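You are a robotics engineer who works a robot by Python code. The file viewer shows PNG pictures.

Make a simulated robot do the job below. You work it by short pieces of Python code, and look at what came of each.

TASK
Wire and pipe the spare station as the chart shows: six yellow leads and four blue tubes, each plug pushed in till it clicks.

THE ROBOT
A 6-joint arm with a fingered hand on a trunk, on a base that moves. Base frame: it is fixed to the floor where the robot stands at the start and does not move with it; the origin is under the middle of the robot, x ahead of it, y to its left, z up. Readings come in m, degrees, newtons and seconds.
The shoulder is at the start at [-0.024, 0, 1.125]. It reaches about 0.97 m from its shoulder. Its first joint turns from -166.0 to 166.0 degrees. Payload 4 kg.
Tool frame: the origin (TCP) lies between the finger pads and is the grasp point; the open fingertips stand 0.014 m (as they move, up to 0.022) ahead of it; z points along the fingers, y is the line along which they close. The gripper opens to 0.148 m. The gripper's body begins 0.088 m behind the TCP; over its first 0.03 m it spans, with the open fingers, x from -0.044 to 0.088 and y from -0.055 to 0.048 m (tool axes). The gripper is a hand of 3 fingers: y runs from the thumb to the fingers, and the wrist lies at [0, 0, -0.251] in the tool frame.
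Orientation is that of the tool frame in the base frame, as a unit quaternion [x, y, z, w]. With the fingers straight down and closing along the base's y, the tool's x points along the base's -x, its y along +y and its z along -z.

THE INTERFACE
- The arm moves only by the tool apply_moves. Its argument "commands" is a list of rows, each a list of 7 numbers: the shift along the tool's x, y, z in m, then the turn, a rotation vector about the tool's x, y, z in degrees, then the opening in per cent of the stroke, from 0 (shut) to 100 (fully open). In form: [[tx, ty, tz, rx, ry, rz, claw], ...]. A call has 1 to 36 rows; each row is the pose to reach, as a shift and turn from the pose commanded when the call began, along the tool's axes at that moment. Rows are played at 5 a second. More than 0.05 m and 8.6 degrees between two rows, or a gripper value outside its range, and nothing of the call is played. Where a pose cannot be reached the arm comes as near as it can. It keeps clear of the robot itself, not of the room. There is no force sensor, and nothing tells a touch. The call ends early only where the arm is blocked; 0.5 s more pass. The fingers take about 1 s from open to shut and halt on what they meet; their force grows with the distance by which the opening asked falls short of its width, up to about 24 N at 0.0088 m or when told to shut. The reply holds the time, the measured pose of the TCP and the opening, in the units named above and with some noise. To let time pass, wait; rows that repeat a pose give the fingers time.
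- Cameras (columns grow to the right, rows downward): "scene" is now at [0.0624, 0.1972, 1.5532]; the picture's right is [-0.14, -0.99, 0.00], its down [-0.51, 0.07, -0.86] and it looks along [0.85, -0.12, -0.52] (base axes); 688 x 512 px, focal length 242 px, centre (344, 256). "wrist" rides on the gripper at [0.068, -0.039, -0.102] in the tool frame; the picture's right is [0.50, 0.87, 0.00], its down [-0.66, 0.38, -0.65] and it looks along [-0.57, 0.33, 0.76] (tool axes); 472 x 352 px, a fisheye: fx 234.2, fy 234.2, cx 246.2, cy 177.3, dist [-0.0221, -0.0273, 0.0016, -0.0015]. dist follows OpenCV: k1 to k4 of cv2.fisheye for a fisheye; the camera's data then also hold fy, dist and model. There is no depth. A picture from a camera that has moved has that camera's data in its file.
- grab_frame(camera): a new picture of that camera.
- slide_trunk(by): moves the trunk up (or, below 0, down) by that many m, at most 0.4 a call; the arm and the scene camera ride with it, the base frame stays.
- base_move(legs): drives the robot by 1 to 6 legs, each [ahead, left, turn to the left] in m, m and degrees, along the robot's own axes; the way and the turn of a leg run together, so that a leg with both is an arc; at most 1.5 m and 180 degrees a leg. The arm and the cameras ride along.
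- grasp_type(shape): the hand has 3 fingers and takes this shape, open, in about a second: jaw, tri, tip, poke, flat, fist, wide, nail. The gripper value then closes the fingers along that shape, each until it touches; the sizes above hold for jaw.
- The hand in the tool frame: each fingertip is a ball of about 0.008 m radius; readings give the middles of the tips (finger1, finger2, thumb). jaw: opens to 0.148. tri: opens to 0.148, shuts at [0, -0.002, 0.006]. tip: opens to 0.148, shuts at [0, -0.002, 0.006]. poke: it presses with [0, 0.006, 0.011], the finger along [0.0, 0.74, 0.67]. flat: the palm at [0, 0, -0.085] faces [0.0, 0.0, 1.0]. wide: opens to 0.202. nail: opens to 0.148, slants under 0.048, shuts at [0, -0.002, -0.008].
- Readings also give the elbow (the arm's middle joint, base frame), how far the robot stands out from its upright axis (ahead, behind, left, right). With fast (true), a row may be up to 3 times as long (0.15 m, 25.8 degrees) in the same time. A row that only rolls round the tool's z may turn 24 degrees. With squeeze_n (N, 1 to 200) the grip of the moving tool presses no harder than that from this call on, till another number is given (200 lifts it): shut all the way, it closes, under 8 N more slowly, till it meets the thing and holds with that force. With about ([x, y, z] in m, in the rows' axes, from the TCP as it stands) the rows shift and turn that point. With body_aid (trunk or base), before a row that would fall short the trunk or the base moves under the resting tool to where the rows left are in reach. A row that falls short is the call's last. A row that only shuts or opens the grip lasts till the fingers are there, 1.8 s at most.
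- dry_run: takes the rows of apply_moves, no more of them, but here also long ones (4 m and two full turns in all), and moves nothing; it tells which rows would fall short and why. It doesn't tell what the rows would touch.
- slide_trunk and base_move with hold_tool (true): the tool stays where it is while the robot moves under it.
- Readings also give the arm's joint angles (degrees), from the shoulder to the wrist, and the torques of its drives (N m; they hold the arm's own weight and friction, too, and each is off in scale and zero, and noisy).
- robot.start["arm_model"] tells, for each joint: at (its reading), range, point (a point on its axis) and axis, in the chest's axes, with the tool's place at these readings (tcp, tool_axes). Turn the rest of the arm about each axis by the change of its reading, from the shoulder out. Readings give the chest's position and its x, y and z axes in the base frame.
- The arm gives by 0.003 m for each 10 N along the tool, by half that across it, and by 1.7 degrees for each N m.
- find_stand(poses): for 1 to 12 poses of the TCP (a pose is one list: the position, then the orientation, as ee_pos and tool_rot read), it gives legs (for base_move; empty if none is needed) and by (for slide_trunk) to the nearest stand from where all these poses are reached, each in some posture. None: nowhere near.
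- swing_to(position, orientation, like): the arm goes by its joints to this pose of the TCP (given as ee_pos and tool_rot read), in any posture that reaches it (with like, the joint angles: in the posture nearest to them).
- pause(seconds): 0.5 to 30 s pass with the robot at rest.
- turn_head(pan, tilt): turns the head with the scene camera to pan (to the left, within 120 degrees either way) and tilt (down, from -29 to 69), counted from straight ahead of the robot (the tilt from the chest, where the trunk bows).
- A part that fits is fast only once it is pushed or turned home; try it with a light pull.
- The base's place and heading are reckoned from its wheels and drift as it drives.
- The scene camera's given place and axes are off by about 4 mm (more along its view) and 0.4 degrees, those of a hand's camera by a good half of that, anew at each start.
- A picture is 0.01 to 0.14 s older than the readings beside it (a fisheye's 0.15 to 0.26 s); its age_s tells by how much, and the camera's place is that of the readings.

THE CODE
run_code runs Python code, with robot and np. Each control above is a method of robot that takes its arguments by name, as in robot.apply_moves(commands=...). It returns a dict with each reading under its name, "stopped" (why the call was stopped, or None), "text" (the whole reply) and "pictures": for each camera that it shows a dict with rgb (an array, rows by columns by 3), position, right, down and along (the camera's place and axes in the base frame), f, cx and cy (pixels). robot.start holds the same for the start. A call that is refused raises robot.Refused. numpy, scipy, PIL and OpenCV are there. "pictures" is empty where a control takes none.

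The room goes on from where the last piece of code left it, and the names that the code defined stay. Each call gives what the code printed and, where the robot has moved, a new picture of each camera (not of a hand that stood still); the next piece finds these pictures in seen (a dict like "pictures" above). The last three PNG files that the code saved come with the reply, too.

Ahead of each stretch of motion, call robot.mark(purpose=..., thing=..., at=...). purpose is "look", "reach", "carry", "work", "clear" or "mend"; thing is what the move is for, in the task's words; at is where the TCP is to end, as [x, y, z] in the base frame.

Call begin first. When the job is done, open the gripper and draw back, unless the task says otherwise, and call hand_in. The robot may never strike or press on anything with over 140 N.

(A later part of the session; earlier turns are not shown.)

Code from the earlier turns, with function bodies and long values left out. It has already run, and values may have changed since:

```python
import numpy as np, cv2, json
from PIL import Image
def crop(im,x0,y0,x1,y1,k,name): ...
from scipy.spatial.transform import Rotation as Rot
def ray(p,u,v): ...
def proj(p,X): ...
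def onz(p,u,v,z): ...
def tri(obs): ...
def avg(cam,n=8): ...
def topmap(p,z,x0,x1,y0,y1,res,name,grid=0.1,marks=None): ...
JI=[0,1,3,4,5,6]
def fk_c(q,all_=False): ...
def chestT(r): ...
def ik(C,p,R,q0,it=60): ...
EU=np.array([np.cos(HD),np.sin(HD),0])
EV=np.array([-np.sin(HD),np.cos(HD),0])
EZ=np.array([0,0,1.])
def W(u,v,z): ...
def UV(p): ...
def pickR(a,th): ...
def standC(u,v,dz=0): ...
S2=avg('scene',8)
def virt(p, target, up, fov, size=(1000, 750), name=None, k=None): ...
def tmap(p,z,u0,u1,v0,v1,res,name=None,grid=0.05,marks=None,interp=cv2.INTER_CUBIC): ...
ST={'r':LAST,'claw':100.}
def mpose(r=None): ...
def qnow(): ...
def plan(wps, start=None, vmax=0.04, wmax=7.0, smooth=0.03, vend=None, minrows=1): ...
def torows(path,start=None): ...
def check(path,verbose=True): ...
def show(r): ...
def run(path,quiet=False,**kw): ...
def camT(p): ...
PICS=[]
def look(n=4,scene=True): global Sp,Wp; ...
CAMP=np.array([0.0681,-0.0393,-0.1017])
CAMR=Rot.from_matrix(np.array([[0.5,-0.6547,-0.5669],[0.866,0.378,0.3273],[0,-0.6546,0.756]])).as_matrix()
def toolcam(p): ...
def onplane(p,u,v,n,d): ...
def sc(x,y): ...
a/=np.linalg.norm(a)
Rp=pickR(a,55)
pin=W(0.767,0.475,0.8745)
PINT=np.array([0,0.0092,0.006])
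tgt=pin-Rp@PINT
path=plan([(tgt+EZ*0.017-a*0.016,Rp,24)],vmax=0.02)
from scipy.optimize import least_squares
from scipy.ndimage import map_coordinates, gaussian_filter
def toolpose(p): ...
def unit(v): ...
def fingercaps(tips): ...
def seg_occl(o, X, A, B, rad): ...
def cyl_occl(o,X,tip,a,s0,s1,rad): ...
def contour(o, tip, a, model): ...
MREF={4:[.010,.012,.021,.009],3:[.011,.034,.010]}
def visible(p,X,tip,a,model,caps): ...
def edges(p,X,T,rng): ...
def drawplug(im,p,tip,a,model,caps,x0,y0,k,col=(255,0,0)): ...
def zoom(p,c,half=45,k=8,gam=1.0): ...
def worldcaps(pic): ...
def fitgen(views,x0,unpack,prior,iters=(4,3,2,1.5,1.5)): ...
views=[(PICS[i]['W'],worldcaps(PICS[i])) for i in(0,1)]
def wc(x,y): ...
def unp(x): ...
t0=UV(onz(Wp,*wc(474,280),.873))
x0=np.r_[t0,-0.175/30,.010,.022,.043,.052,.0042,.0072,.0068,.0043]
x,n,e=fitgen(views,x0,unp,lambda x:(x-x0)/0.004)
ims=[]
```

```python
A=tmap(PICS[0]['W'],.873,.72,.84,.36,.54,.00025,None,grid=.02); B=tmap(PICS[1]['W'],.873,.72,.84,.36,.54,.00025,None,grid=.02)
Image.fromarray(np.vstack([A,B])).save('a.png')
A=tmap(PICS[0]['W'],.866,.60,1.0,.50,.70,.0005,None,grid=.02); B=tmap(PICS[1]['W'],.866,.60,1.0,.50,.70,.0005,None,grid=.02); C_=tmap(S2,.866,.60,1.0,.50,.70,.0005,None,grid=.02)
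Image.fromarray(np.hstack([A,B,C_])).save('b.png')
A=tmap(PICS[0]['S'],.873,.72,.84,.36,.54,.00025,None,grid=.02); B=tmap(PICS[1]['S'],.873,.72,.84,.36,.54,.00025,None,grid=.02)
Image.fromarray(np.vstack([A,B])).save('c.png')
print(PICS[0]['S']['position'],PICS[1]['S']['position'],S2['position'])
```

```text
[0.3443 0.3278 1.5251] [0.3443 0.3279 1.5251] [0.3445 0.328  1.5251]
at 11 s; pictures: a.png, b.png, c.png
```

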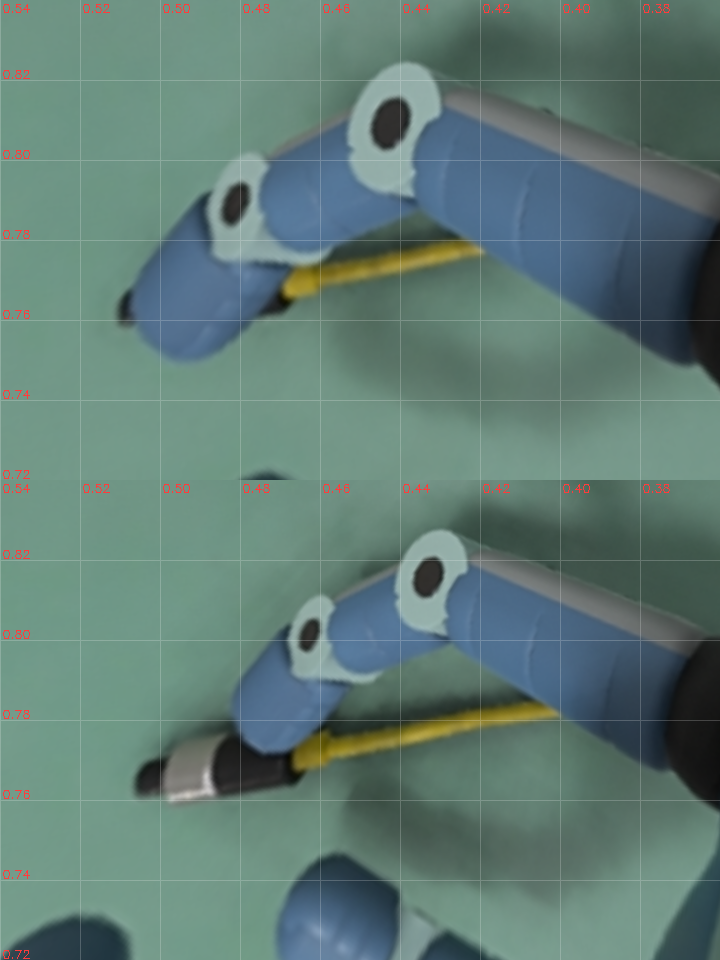

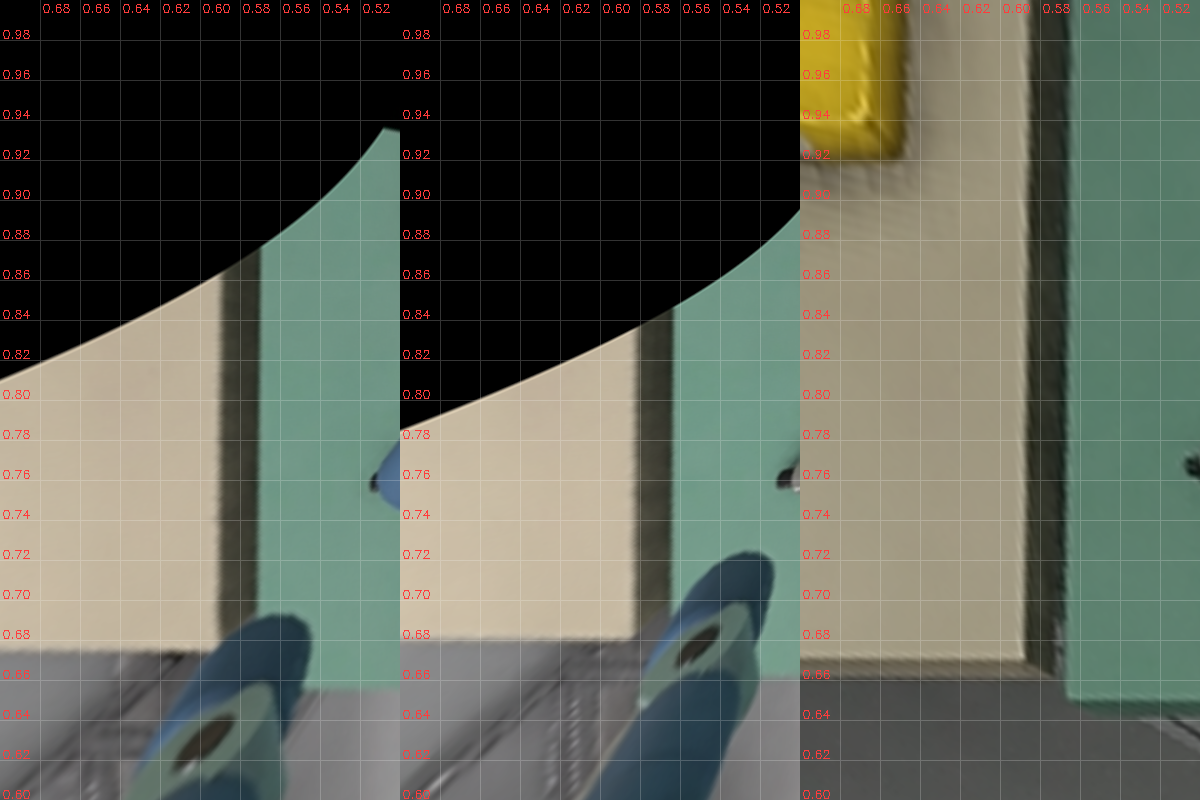

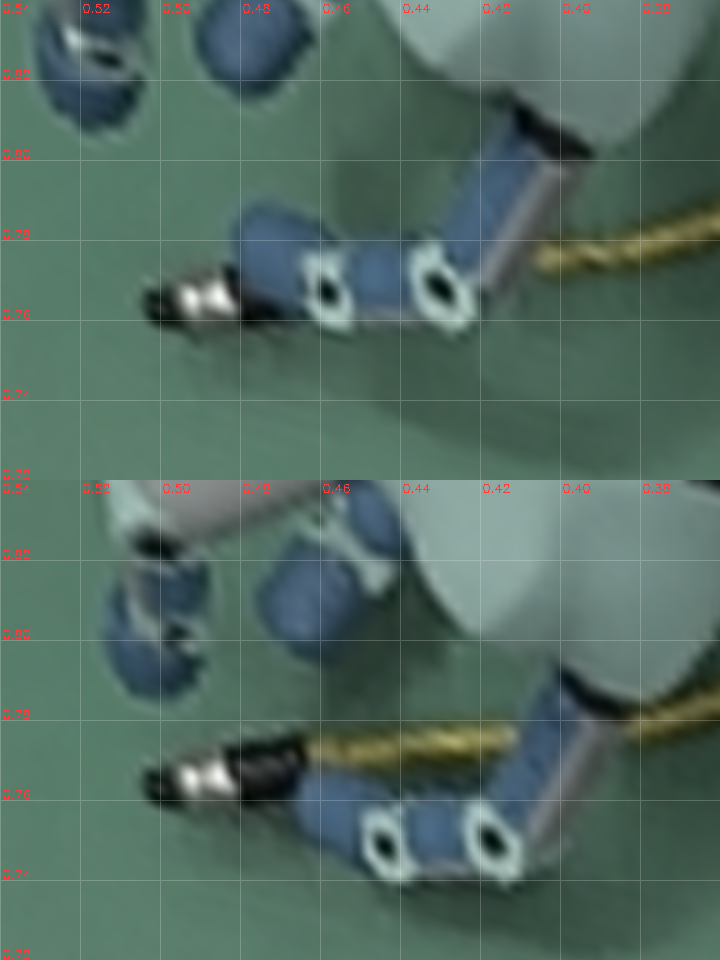

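```python
old=Wp
r=robot.pause(seconds=0.5); ST['r']=r; show(r); look(6)
def report(pic):
    p_,R_=toolpose(pic['W']); pc,Rc=pic['cmd']; pm,Rm=mpose(pic['r'])
    T=chestT(pic['r'])@fk_c(np.array(pic['r']['joint angles'])[JI])
    f=lambda p,R:np.r_[np.round(UV(p-pc)*1000,1),np.round(UV(np.degrees(Rot.from_matrix(R@Rc.T).as_rotvec())),2)]
    print('cam',f(p_,R_),'read',f(pm,Rm),'fk',f(T[:3,3],T[:3,:3]))
report(PICS[-1])
d=np.clip(128+2*(Wp['rgb'].astype(int)-old['rgb']),0,255).astype(np.uint8)
crop(d,100,40,400,300,3,'a.png')
```

```text
t 11.5 stopped None uvz [0.7713 0.4598 0.9043] off mm [1.6 0.2 1.8] deg [ 0.03 -0.13  0.21] gap 0.0359
  tips [[0.0223, 0.0127, 0.005], [-0.0223, 0.0132, 0.0056], [-0.0004, -0.0261, 0.0055]] 
  q [-30.0, 44.2, 0.0, 100.7, 85.6, 47.3, 35.7] tau [-2.22, -23.5, -0.32, -6.42, 0.32, 1.0, 0.02] chest [0.3134, 0.1144, 1.1301]
pic 2 cam in tool(meas) [ 0.0657 -0.0372 -0.1   ] (cmd) [ 0.0673 -0.039  -0.1009]
cam [-0.8   0.4  -0.8   0.18 -0.15  0.13] read [ 1.6   0.2   1.8   0.03 -0.13  0.21] fk [ 0.5   0.2   1.8   0.06 -0.11  0.1 ]
at 12 s; pictures: scene, wrist, a.png
```

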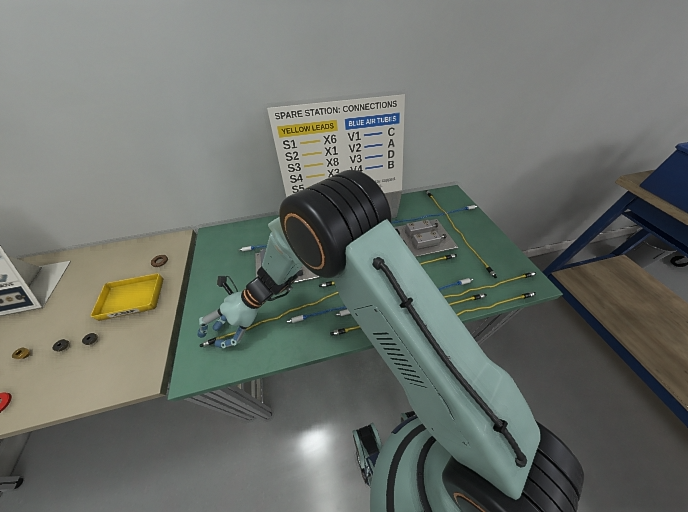

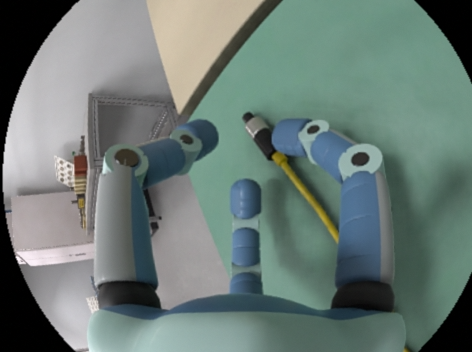

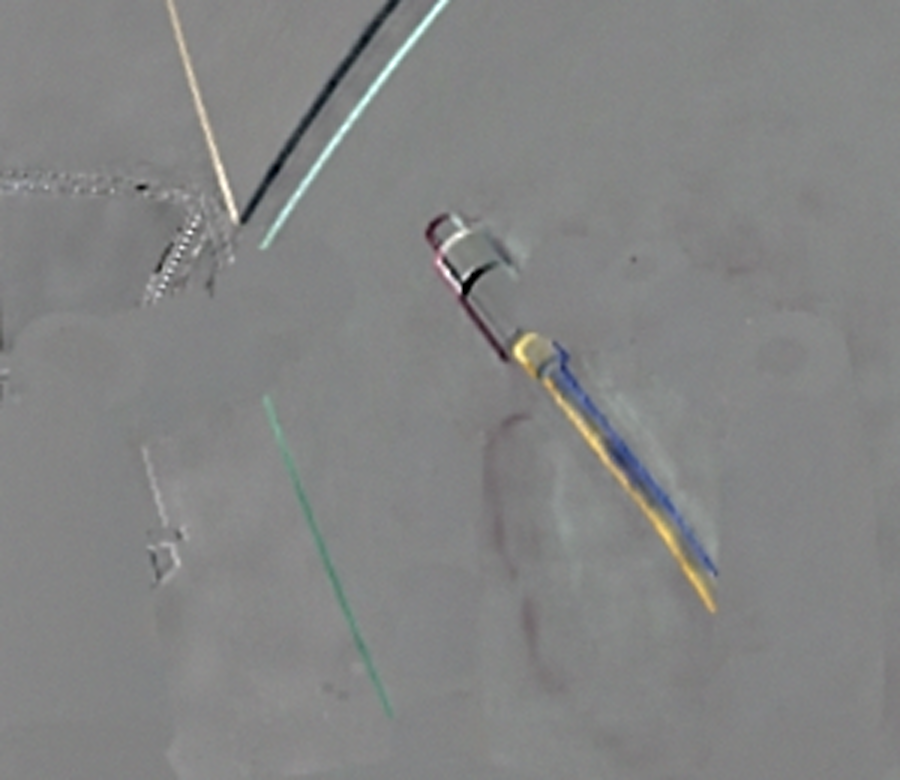

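```python
def setcam(p,pose):
    q={k:v for k,v in p.items() if k!='_f'}; p_,R_=pose; Rc=R_@CAMR
    q.update(position=p_+R_@CAMP,right=Rc[:,0],down=Rc[:,1],along=Rc[:,2]); return q
Wc=setcam(Wp,ST['cmd'])
pc,Rc=ST['cmd']
im,xa,ya=zoom(Sp,proj(Sp,pc),22,20)
for t in ST['r']['fingertips']:
    X=pc+Rc@np.array(t); uv=proj(Sp,X); rad=0.0095/((X-Sp['position'])@Sp['along'])*241.7*20
    cv2.circle(im,(int((uv[0]-xa+.5)*20),int((uv[1]-ya+.5)*20)),int(rad),(255,0,0),1)
caps=[(pc+Rc@A,pc+Rc@B,rad) for A,B,rad in fingercaps(ST['r']['fingertips'])]
def unp(x):
    m=[(0,x[3],x[7]),(x[3],x[4],x[8]),(x[4],x[5],x[9]),(x[5],x[6],x[10])]
    return W(x[0],x[1],ZP),unit(W(x[2]*30,1,0)),m
ims=[]
for ZP,col in((.868,(255,255,0)),(.873,(255,0,255))):
    t0=UV(onz(Wc,247.5,116.5,ZP))
    x0=np.r_[t0[:2],-0.17/30,.008,.020,.039,.047,.004,.0072,.0068,.0043]
    x,n,e=fitgen([(Wc,caps)],x0,unp,lambda x:(x-x0)/np.r_[[.004]*7,[.0005]*4],iters=(2,2,1.5,1.5))
    print(ZP,np.round(x,4),x[2]*30,n,e)
    tip,a_,m=unp(x); i2,xb,yb=zoom(Wc,proj(Wc,tip-a_*.025),40,11); drawplug(i2,Wc,tip,a_,m,caps,xb,yb,11); ims.append(i2)
    for s_ in(0,.02,.04,.06,.08,.1):
        uv=proj(Sp,tip-a_*s_); cv2.circle(im,(int((uv[0]-xa+.5)*20),int((uv[1]-ya+.5)*20)),3,col,-1)
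Image.fromarray(im).save('a.png'); Image.fromarray(ims[0]).save('b.png')
```

```text
0.868 [ 0.7617  0.5079 -0.0056  0.0093  0.0216  0.0403  0.0479  0.004   0.0069
  0.0071  0.004 ] -0.1679838020466913 94 0.13856058750612038
0.873 [ 0.7651  0.504  -0.0057  0.009   0.0208  0.0387  0.0481  0.0039  0.0067
  0.0069  0.004 ] -0.17190446424643674 91 0.13461670981335833
at 12 s; pictures: a.png, b.png
```

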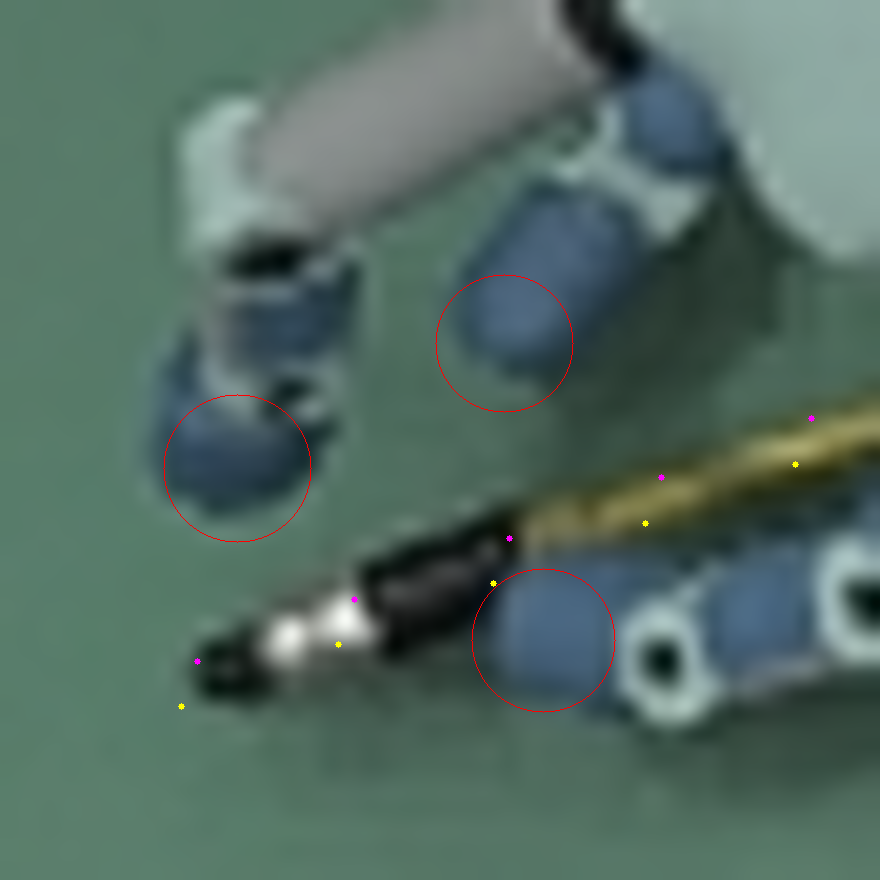

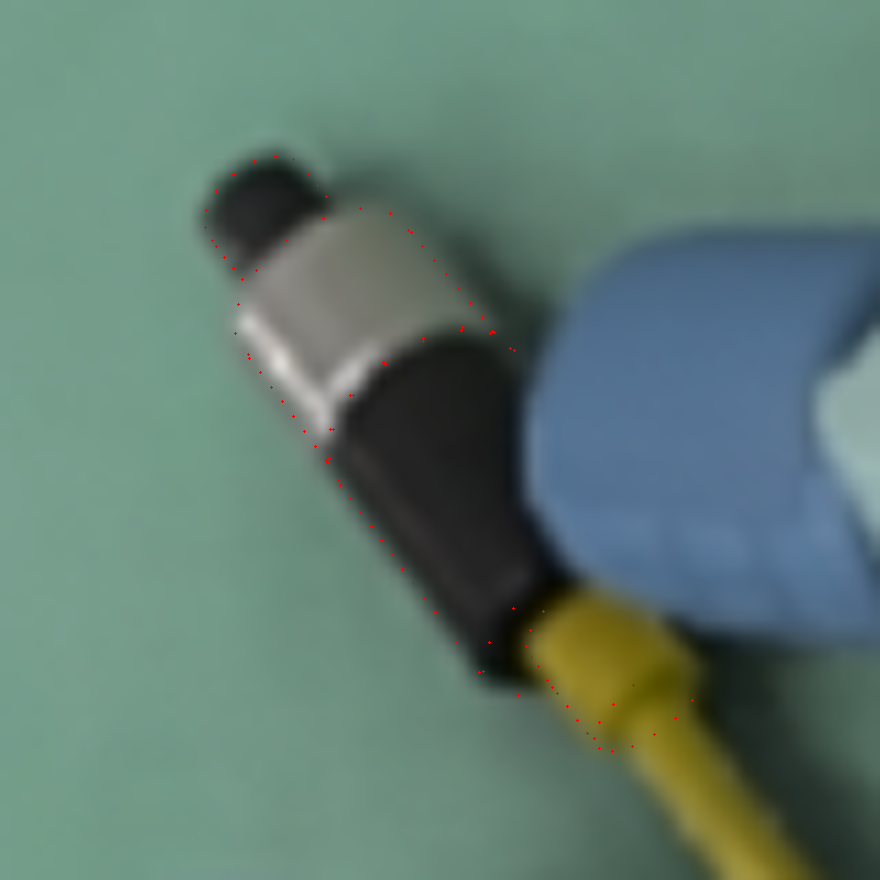

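```python
YEL=[(0,.0093,.004),(.0093,.0216,.007),(.0216,.0405,.007),(.0405,.048,.004)]; MREF[4]=[.009,.012,.019,.008]
a=unit(W(-0.168,1,0)); Rp=pickR(a,55)
tip=W(0.7617,0.5079,0.868); pin=tip-a*0.034; pin[2]=0.8705
PINT=np.array([0,0.0092,0.0056])
tgt=pin-Rp@PINT
low=tgt+EZ*0.003
path=plan([(low+EZ*0.005-a*0.002,Rp,24),(low,Rp,24)],vmax=0.008,smooth=0.004)
r=run(path); print(len(path))
def settle(n=6,scene=True):
    global Wc
    r=robot.pause(seconds=0.5); ST['r']=r; look(n,scene); report(PICS[-1]); Wc=setcam(Wp,ST['cmd']); return r
settle()
crop(Wp['rgb'],170,70,350,230,6,'a.png')
crop(Sp['rgb'],180,290,270,370,10,'b.png')
```

```text
t 12.8 stopped None uvz [0.7685 0.4755 0.8854] off mm [1.3 0.5 1.2] deg [ 0.13 -0.14  0.24] gap 0.0359
  tips [[0.0223, 0.0127, 0.005], [-0.0223, 0.0132, 0.0056], [-0.0004, -0.0261, 0.0055]] 
  q [-31.5, 47.1, 0.0, 99.0, 88.3, 46.2, 34.1] tau [-1.67, -23.84, -0.19, -6.4, 0.33, 1.01, -0.06] chest [0.3135, 0.1144, 1.1301]
5
pic 3 cam in tool(meas) [ 0.0679 -0.0396 -0.0999] (cmd) [ 0.069  -0.0409 -0.1007]
cam [ 0.7   1.9   0.6   0.1  -0.13  0.12] read [ 1.4   0.4   1.4   0.17 -0.24  0.15] fk [-0.   -0.2   0.5   0.05  0.01  0.14]
at 13 s; pictures: scene, wrist, a.png, b.png
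```

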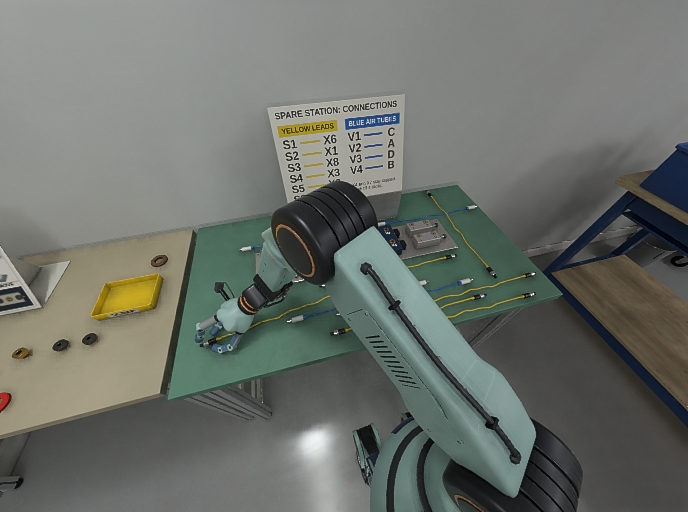

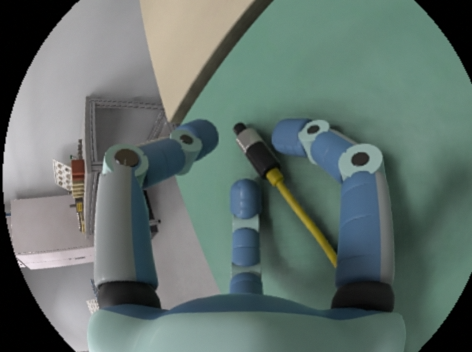

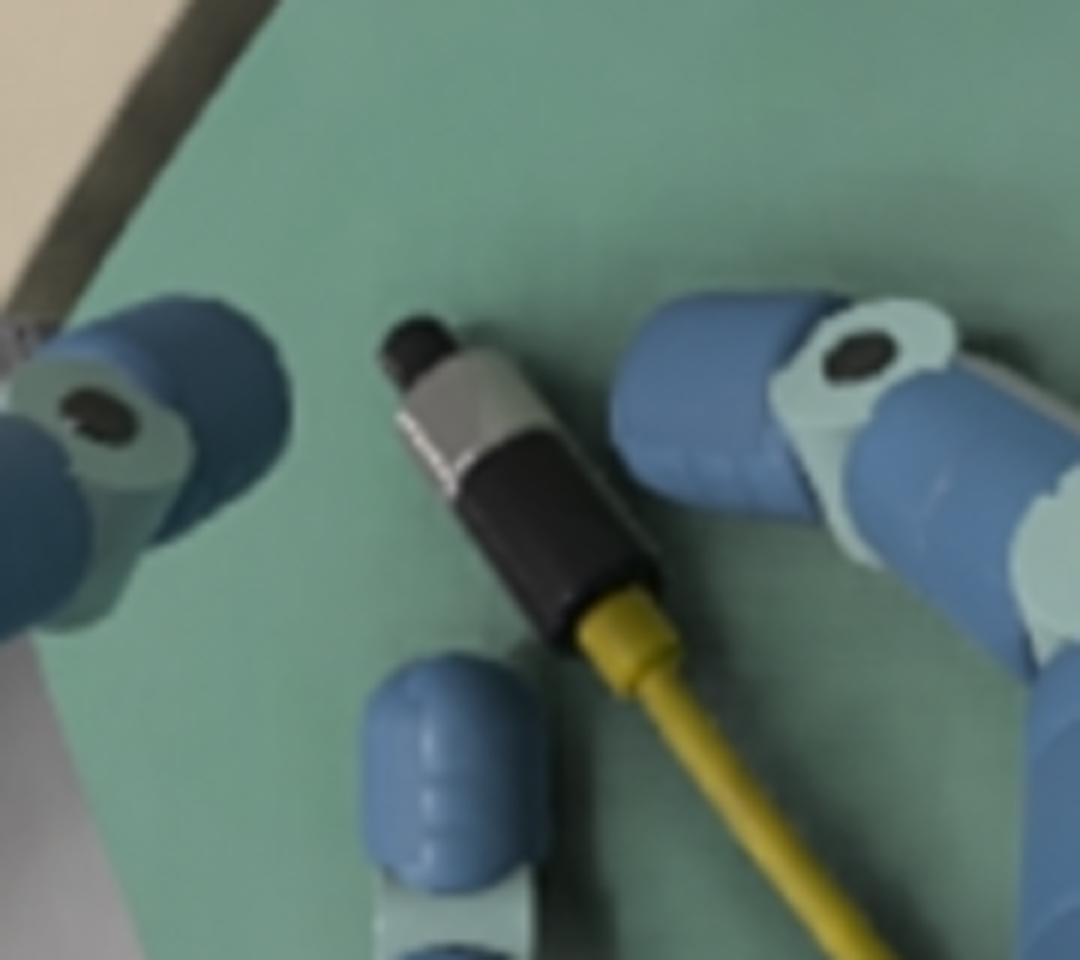

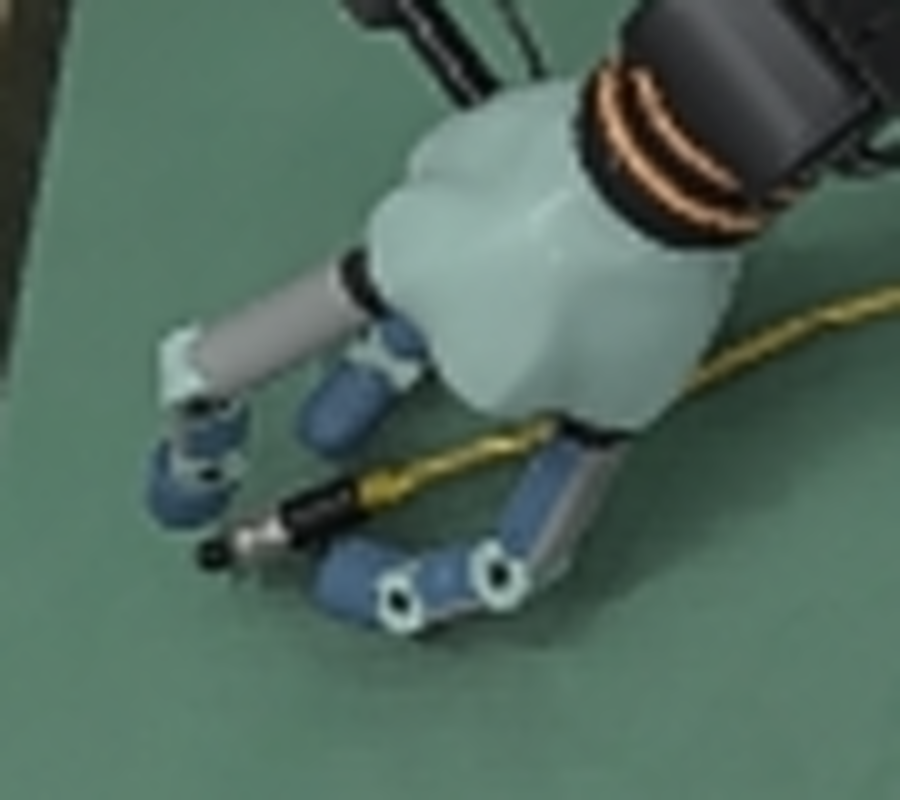

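```python
def view(pic,pose=None):
    pose=pose or pic['cmd']; p_,R_=pose
    return setcam(pic['W'],pose),[(p_+R_@A,p_+R_@B,rad) for A,B,rad in fingercaps(pic['r']['fingertips'])]
views=[view(PICS[2]),view(PICS[3])]
def unp(x):
    m=[(0,x[4],x[8]),(x[4],x[5],x[9]),(x[5],x[6],x[10]),(x[6],x[7],x[11])]
    return W(*x[:3]),unit(W(x[3]*30,1,0)),m
x0=np.r_[.7617,.5079,.868,-0.168/30,.0093,.0216,.0405,.048,.004,.007,.007,.004]
x,n,e=fitgen(views,x0,unp,lambda x:(x-x0)/0.003,iters=(2,2,1.5,1.5))
print(np.round(x,4),x[3]*30,n,e)
ims=[]
for p,caps in views:
    tip,a_,m=unp(x); im,xa,ya=zoom(p,proj(p,tip-a_*.025),40,9); drawplug(im,p,tip,a_,m,caps,xa,ya,9); ims.append(im)
Image.fromarray(np.hstack(ims)).save('a.png')
```

```text
[ 0.7609  0.5088  0.8671 -0.0055  0.0084  0.0212  0.0405  0.0478  0.0042
  0.0061  0.0069  0.0039] -0.16400513741867231 187 0.20671342018401748
at 13 s; pictures: a.png
```

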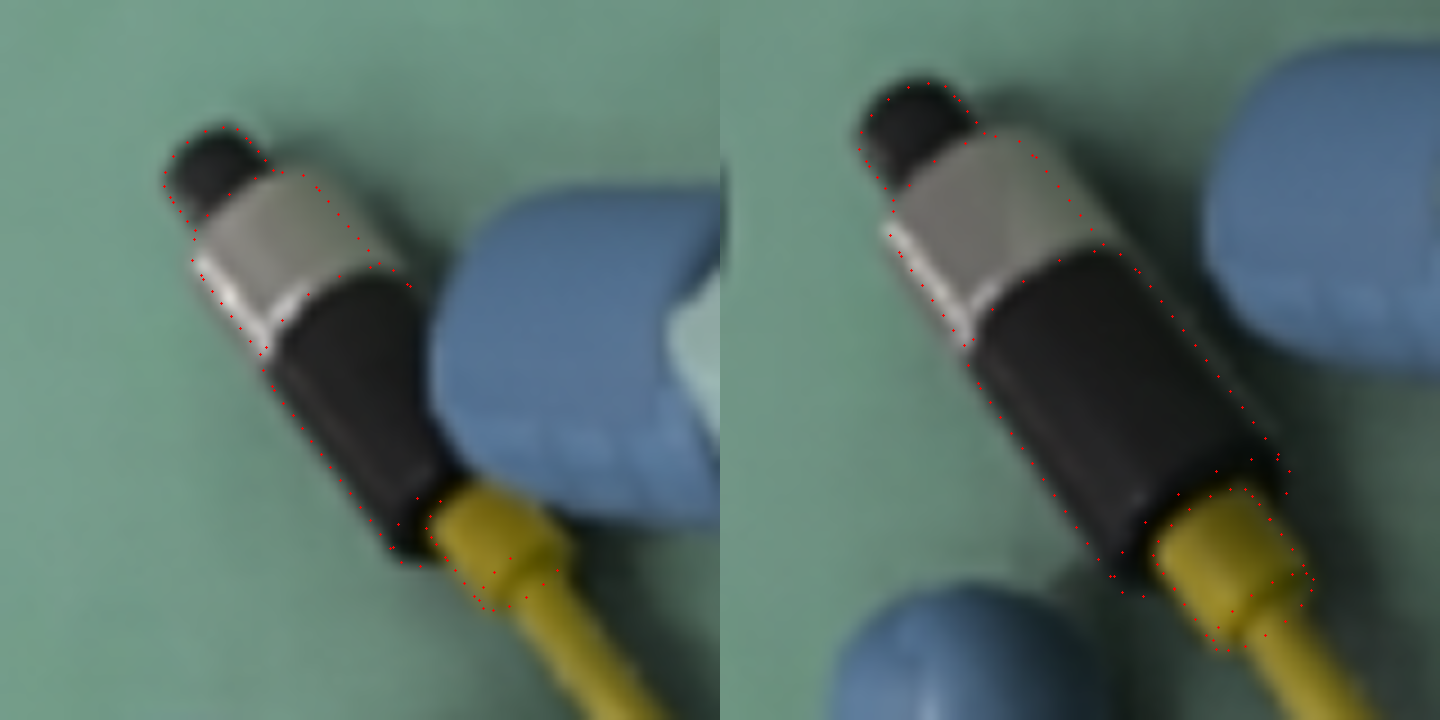

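```python
tip=W(0.7611,0.5086,0.867); pin=tip-a*0.034; pin[2]=0.8690
tgt=pin-Rp@PINT; p0=ST['cmd'][0]
path=[(p0+(tgt-p0)*.45,Rp,19),(p0+(tgt-p0)*.85,Rp,14),(tgt,Rp,9),(tgt,Rp,0)]
r=run(path); settle()
crop(Wp['rgb'],170,70,350,230,6,'a.png')
crop(Sp['rgb'],180,290,270,370,10,'b.png')
```

```text
t 15.3 stopped None uvz [0.7667 0.4767 0.8814] off mm [0.1 1.  1.7] deg [ 0.17 -0.24  0.15] gap 0.0177
  tips [[0.0117, 0.0005, 0.0017], [-0.0115, 0.0012, 0.0031], [-0.0001, -0.0034, -0.0009]] 
  q [-31.6, 47.6, 0.0, 98.9, 88.8, 46.1, 33.5] tau [-2.34, -23.97, -0.08, -6.39, 0.33, 1.09, 0.06] chest [0.3134, 0.1143, 1.1301]
pic 4 cam in tool(meas) [ 0.0679 -0.0386 -0.1018] (cmd) [ 0.0682 -0.0407 -0.1019]
cam [-0.    0.5   1.1   0.07 -0.12  0.2 ] read [ 0.1   1.    1.7   0.08 -0.13  0.21] fk [ 0.3   0.    1.2   0.06 -0.14  0.2 ]
at 16 s; pictures: scene, wrist, a.png, b.png
```

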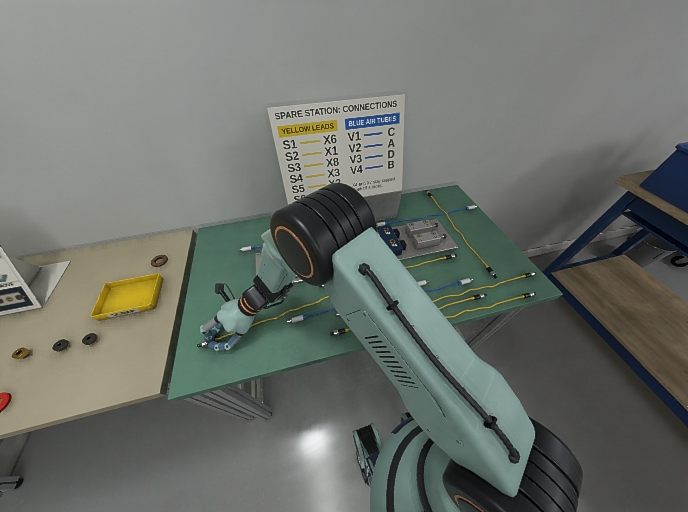

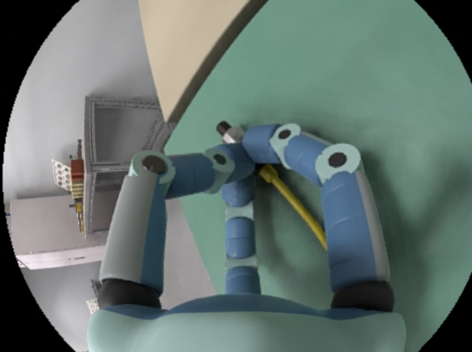

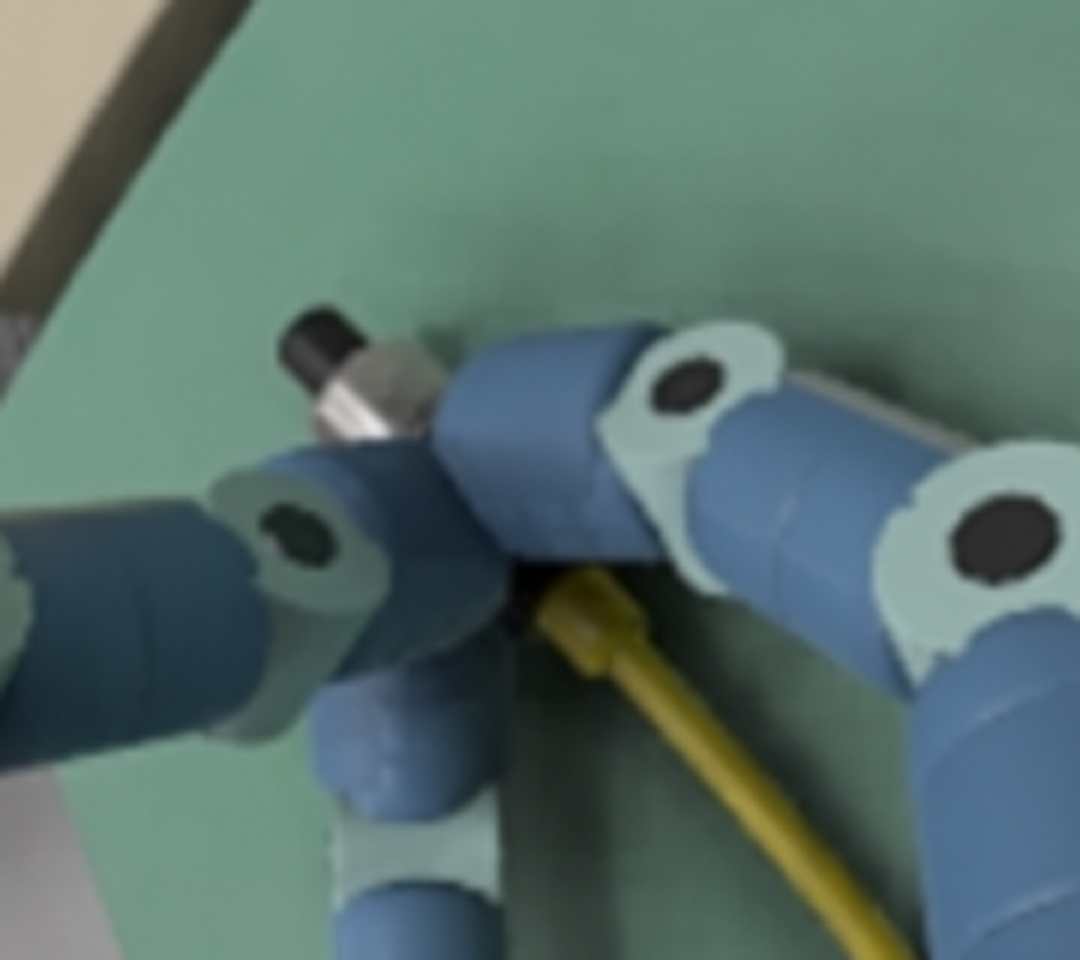

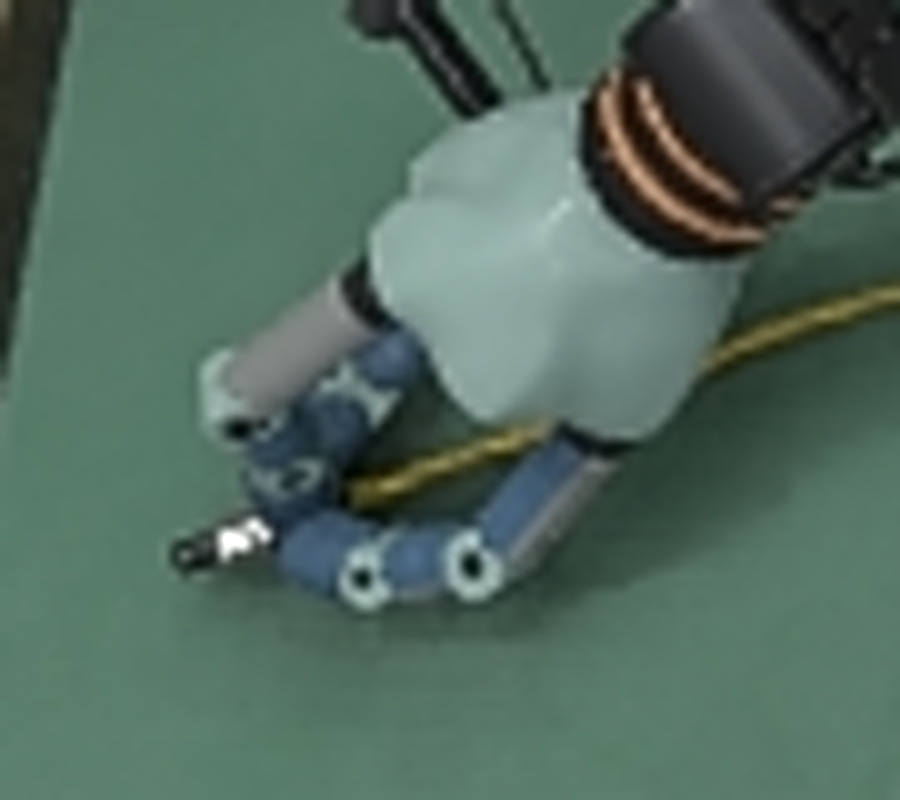

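```python
YEL=[(0,.009,.0042),(.009,.0215,.0073),(.0215,.0405,.0073),(.0405,.048,.0042)]
v=view(PICS[4]); Wc=v[0]
tp=wc(323,350); rl=wc(615,645)
print(tp,rl)
d1=ray(Wc,*tp); d2=ray(Wc,*rl); o=Wc['position']
for z in(.867,.870,.873,.876,.879):
    A=onz(Wc,*tp,z)
    # rear point on its ray at 48 mm from the tip
    b=d2@(A-o); c=np.sum((A-o)**2)-.047**2; disc=b*b-c
    sols=[o+d2*(b+s*np.sqrt(disc)) for s in(-1,1)] if disc>0 else []
    print(z,np.round(UV(A),4),[np.round(UV(B),4) for B in sols])
pc,Rc=ST['cmd']
print([np.round(UV(pc+Rc@np.array(t)),4) for t in ST['r']['fingertips']])
A=tmap(PICS[3]['S'],.867,.73,.81,.42,.54,.0002,None,grid=.01); B=tmap(PICS[4]['S'],.867,.73,.81,.42,.54,.0002,None,grid=.01)
Image.fromarray(np.vstack([A,B])).save('a.png')
A=tmap(view(PICS[3])[0],.867,.73,.81,.42,.54,.0002,None,grid=.01); B=tmap(Wc,.867,.73,.81,.42,.54,.0002,None,grid=.01)
Image.fromarray(np.vstack([A,B])).save('b.png')
```

```text
(223.41666666666666, 127.91666666666666) (272.0833333333333, 177.08333333333331)
0.867 [0.7518 0.5159 0.867 ] []
0.87 [0.7544 0.5133 0.87  ] [array([0.7619, 0.4687, 0.8573]), array([0.7539, 0.4727, 0.8463])]
0.873 [0.7571 0.5107 0.873 ] [array([0.768 , 0.4656, 0.8657]), array([0.753 , 0.4732, 0.845 ])]
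0.876 [0.7598 0.5082 0.876 ] [array([0.7728, 0.4632, 0.8723]), array([0.7533, 0.473 , 0.8454])]
0.879 [0.7625 0.5056 0.879 ] [array([0.7771, 0.4609, 0.8783]), array([0.7541, 0.4726, 0.8465])]
[array([0.778 , 0.4788, 0.8784]), array([0.7539, 0.4754, 0.8776]), array([0.7663, 0.4769, 0.883 ])]
at 16 s; pictures: a.png, b.png
```

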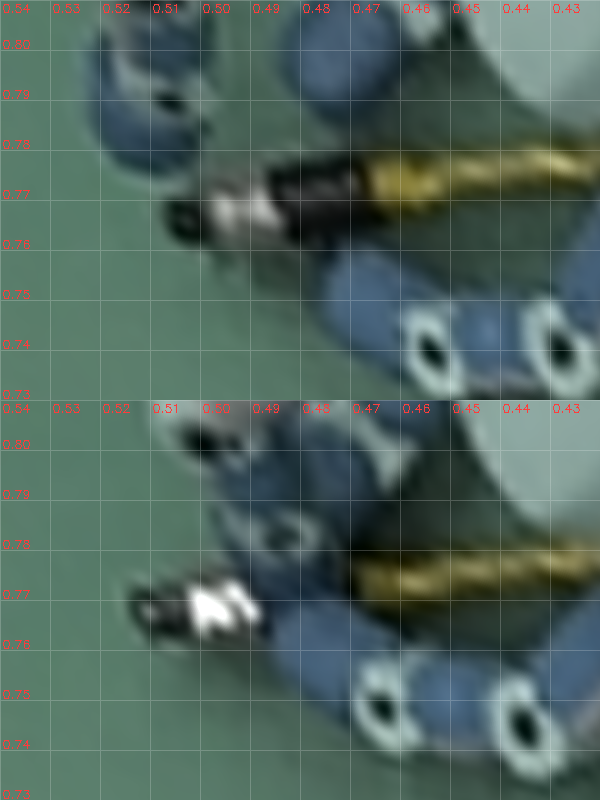

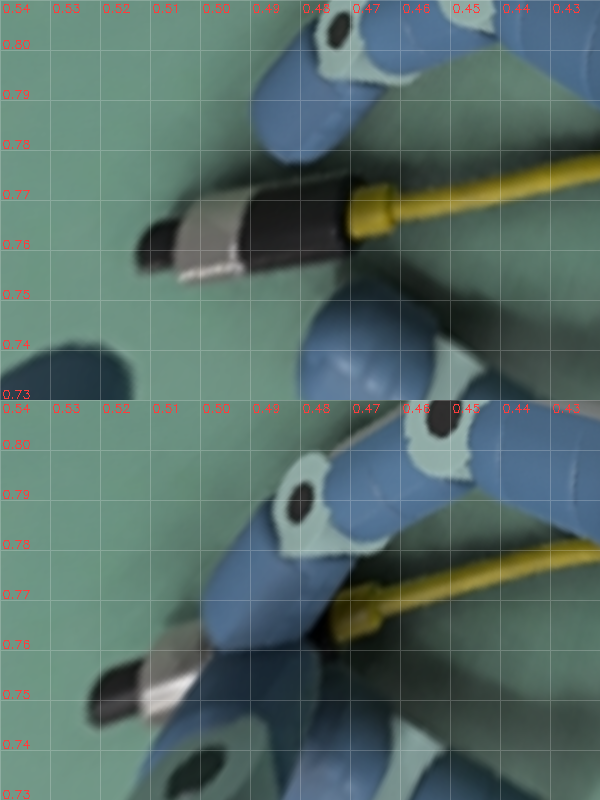

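```python
robot.mark(purpose="mend",thing="grip on the first plug of the yellow lead for S2-X1",at=[float(x) for x in tgt])
p0=ST['cmd'][0]
path=[(p0,Rp,7),(p0+EZ*.0005,Rp,14),(p0+EZ*.0015,Rp,21)]
r=run(path); settle()
crop(Wp['rgb'],170,70,350,230,6,'a.png')
```

```text
t 16.9 stopped None uvz [0.7682 0.4758 0.881 ] off mm [ 1.6  0.  -0.2] deg [ 0.18 -0.09  0.1 ] gap 0.0319
  tips [[0.021, 0.0118, 0.0058], [-0.021, 0.0113, 0.0059], [0.0, -0.0225, 0.0049]] 
  q [-31.6, 47.4, 0.0, 99.0, 88.7, 46.1, 33.7] tau [-2.3, -23.58, -0.06, -6.14, 0.28, 0.98, 0.04] chest [0.3134, 0.1144, 1.1301]
pic 5 cam in tool(meas) [ 0.0678 -0.0413 -0.1009] (cmd) [ 0.0693 -0.041  -0.1011]
cam [ 1.    1.5   1.    0.08 -0.11  0.15] read [ 1.6   0.   -0.1   0.18 -0.09  0.1 ] fk [ 0.2  -0.1   1.1   0.04 -0.1   0.17]
at 18 s; pictures: scene, wrist, a.png
```

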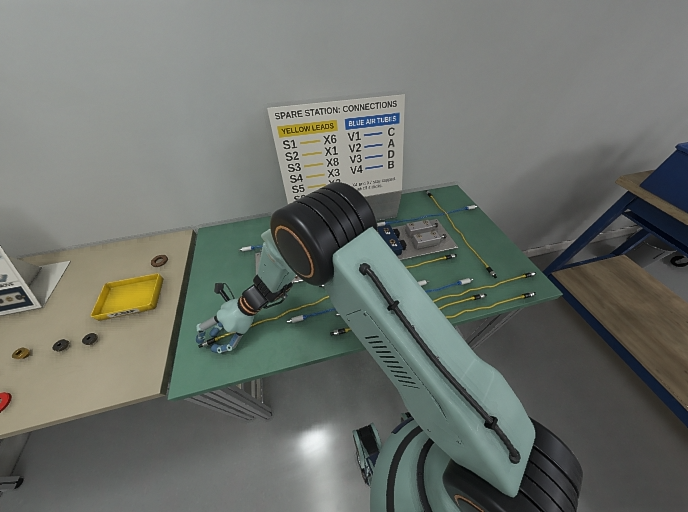

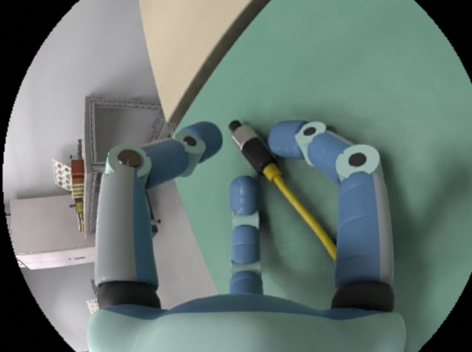

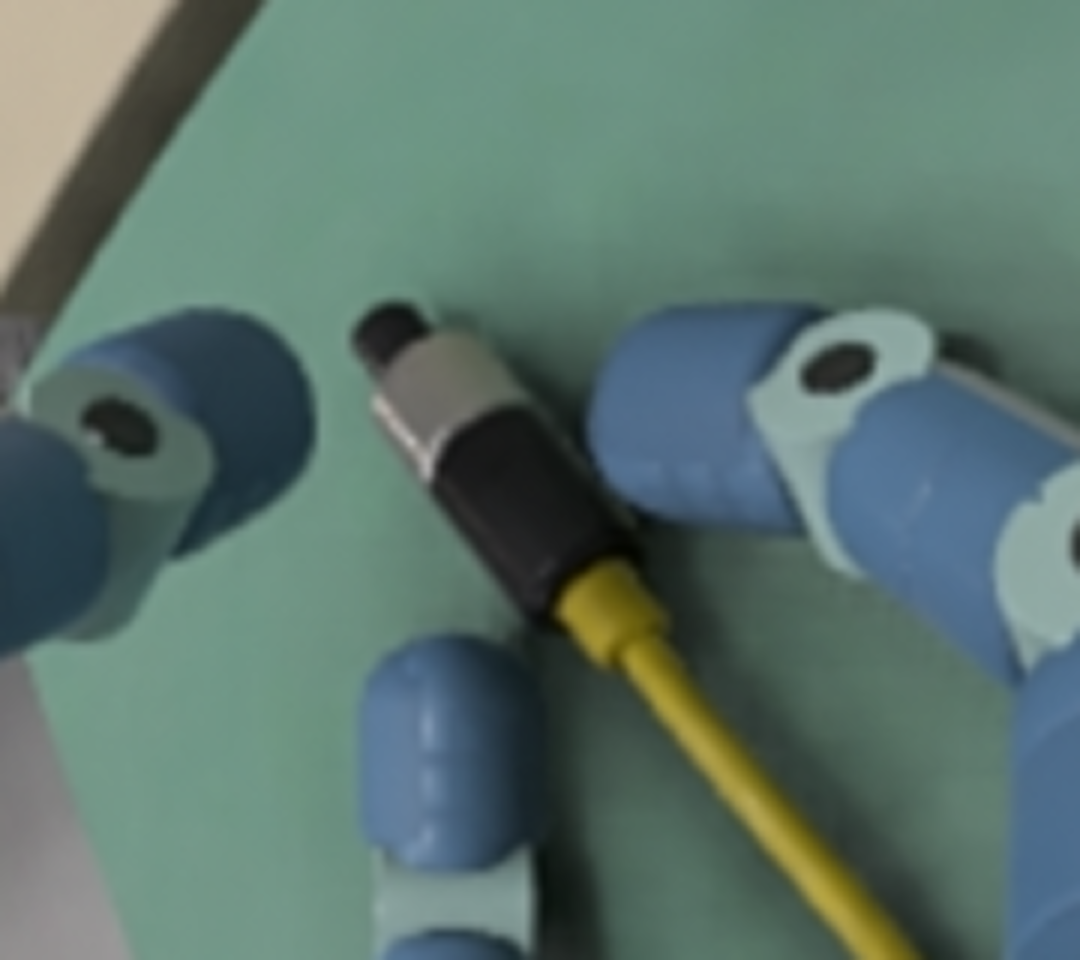

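```python
def fit_table(v,tip0,a0,model,z,name='a.png',iters=(4,3,2,1.5,1.5)):
    t=UV(tip0); an=np.arctan2(a0@EV,a0@EU)
    unp=lambda x:(W(x[0],x[1],z),W(np.cos(x[2]*30),np.sin(x[2]*30),0),model)
    x0=np.r_[t[:2],an/30]
    x,n,e=fitgen([v],x0,unp,lambda x:(x-x0)/0.01,iters=iters)
    tip,a_,m=unp(x); print('tip',np.round(UV(tip),4),'dir',round(np.degrees(x[2]*30),1),'n',n,'res',round(e,2))
    if name:
        im,xa,ya=zoom(v[0],proj(v[0],tip-a_*.025),45,8); drawplug(im,v[0],tip,a_,m,v[1],xa,ya,8); Image.fromarray(im).save(name)
    return tip,a_
v=view(PICS[-1])
tip,a2=fit_table(v,onz(v[0],*wc(393,340),.867),a,YEL,.867)
pin=tip-a2*0.033; pin[2]=0.8675
tgt=pin-Rp@PINT; p0=ST['cmd'][0]; print(np.round(UV(tgt-p0)*1000,1))
path=[(p0+(tgt-p0)*.5,Rp,17),(tgt,Rp,13),(tgt,Rp,9)]
r=run(path); settle()
crop(Wp['rgb'],170,70,350,230,6,'b.png')
crop(Sp['rgb'],180,290,270,370,10,'c.png')
```

```text
tip [0.7602 0.5114 0.867 ] dir 102.0 n 99 res 0.28
[ 0.4  4.  -3. ]
t 19.0 stopped None uvz [0.7669 0.4804 0.8798] off mm [-0.1  0.6  1.6] deg [ 0.18 -0.09  0.1 ] gap 0.021
  tips [[0.0071, 0.0047, 0.0003], [-0.0099, -0.0039, 0.0], [-0.0003, -0.0044, -0.0029]] 
  q [-32.0, 48.0, 0.0, 98.3, 88.9, 45.9, 33.9] tau [-2.1, -22.29, -0.05, -4.97, 0.02, 0.58, 0.04] chest [0.3134, 0.1143, 1.1301]
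pic 6 cam in tool(meas) [ 0.0678 -0.0389 -0.1025] (cmd) [ 0.068  -0.0418 -0.1027]
cam [-0.1   0.8   2.6   0.23 -0.16  0.14] read [-0.3   1.2   2.5   0.13 -0.09  0.39] fk [-0.4   0.7   2.9   0.18 -0.12  0.22]
at 20 s; pictures: scene, wrist, a.png, b.png, c.png
```

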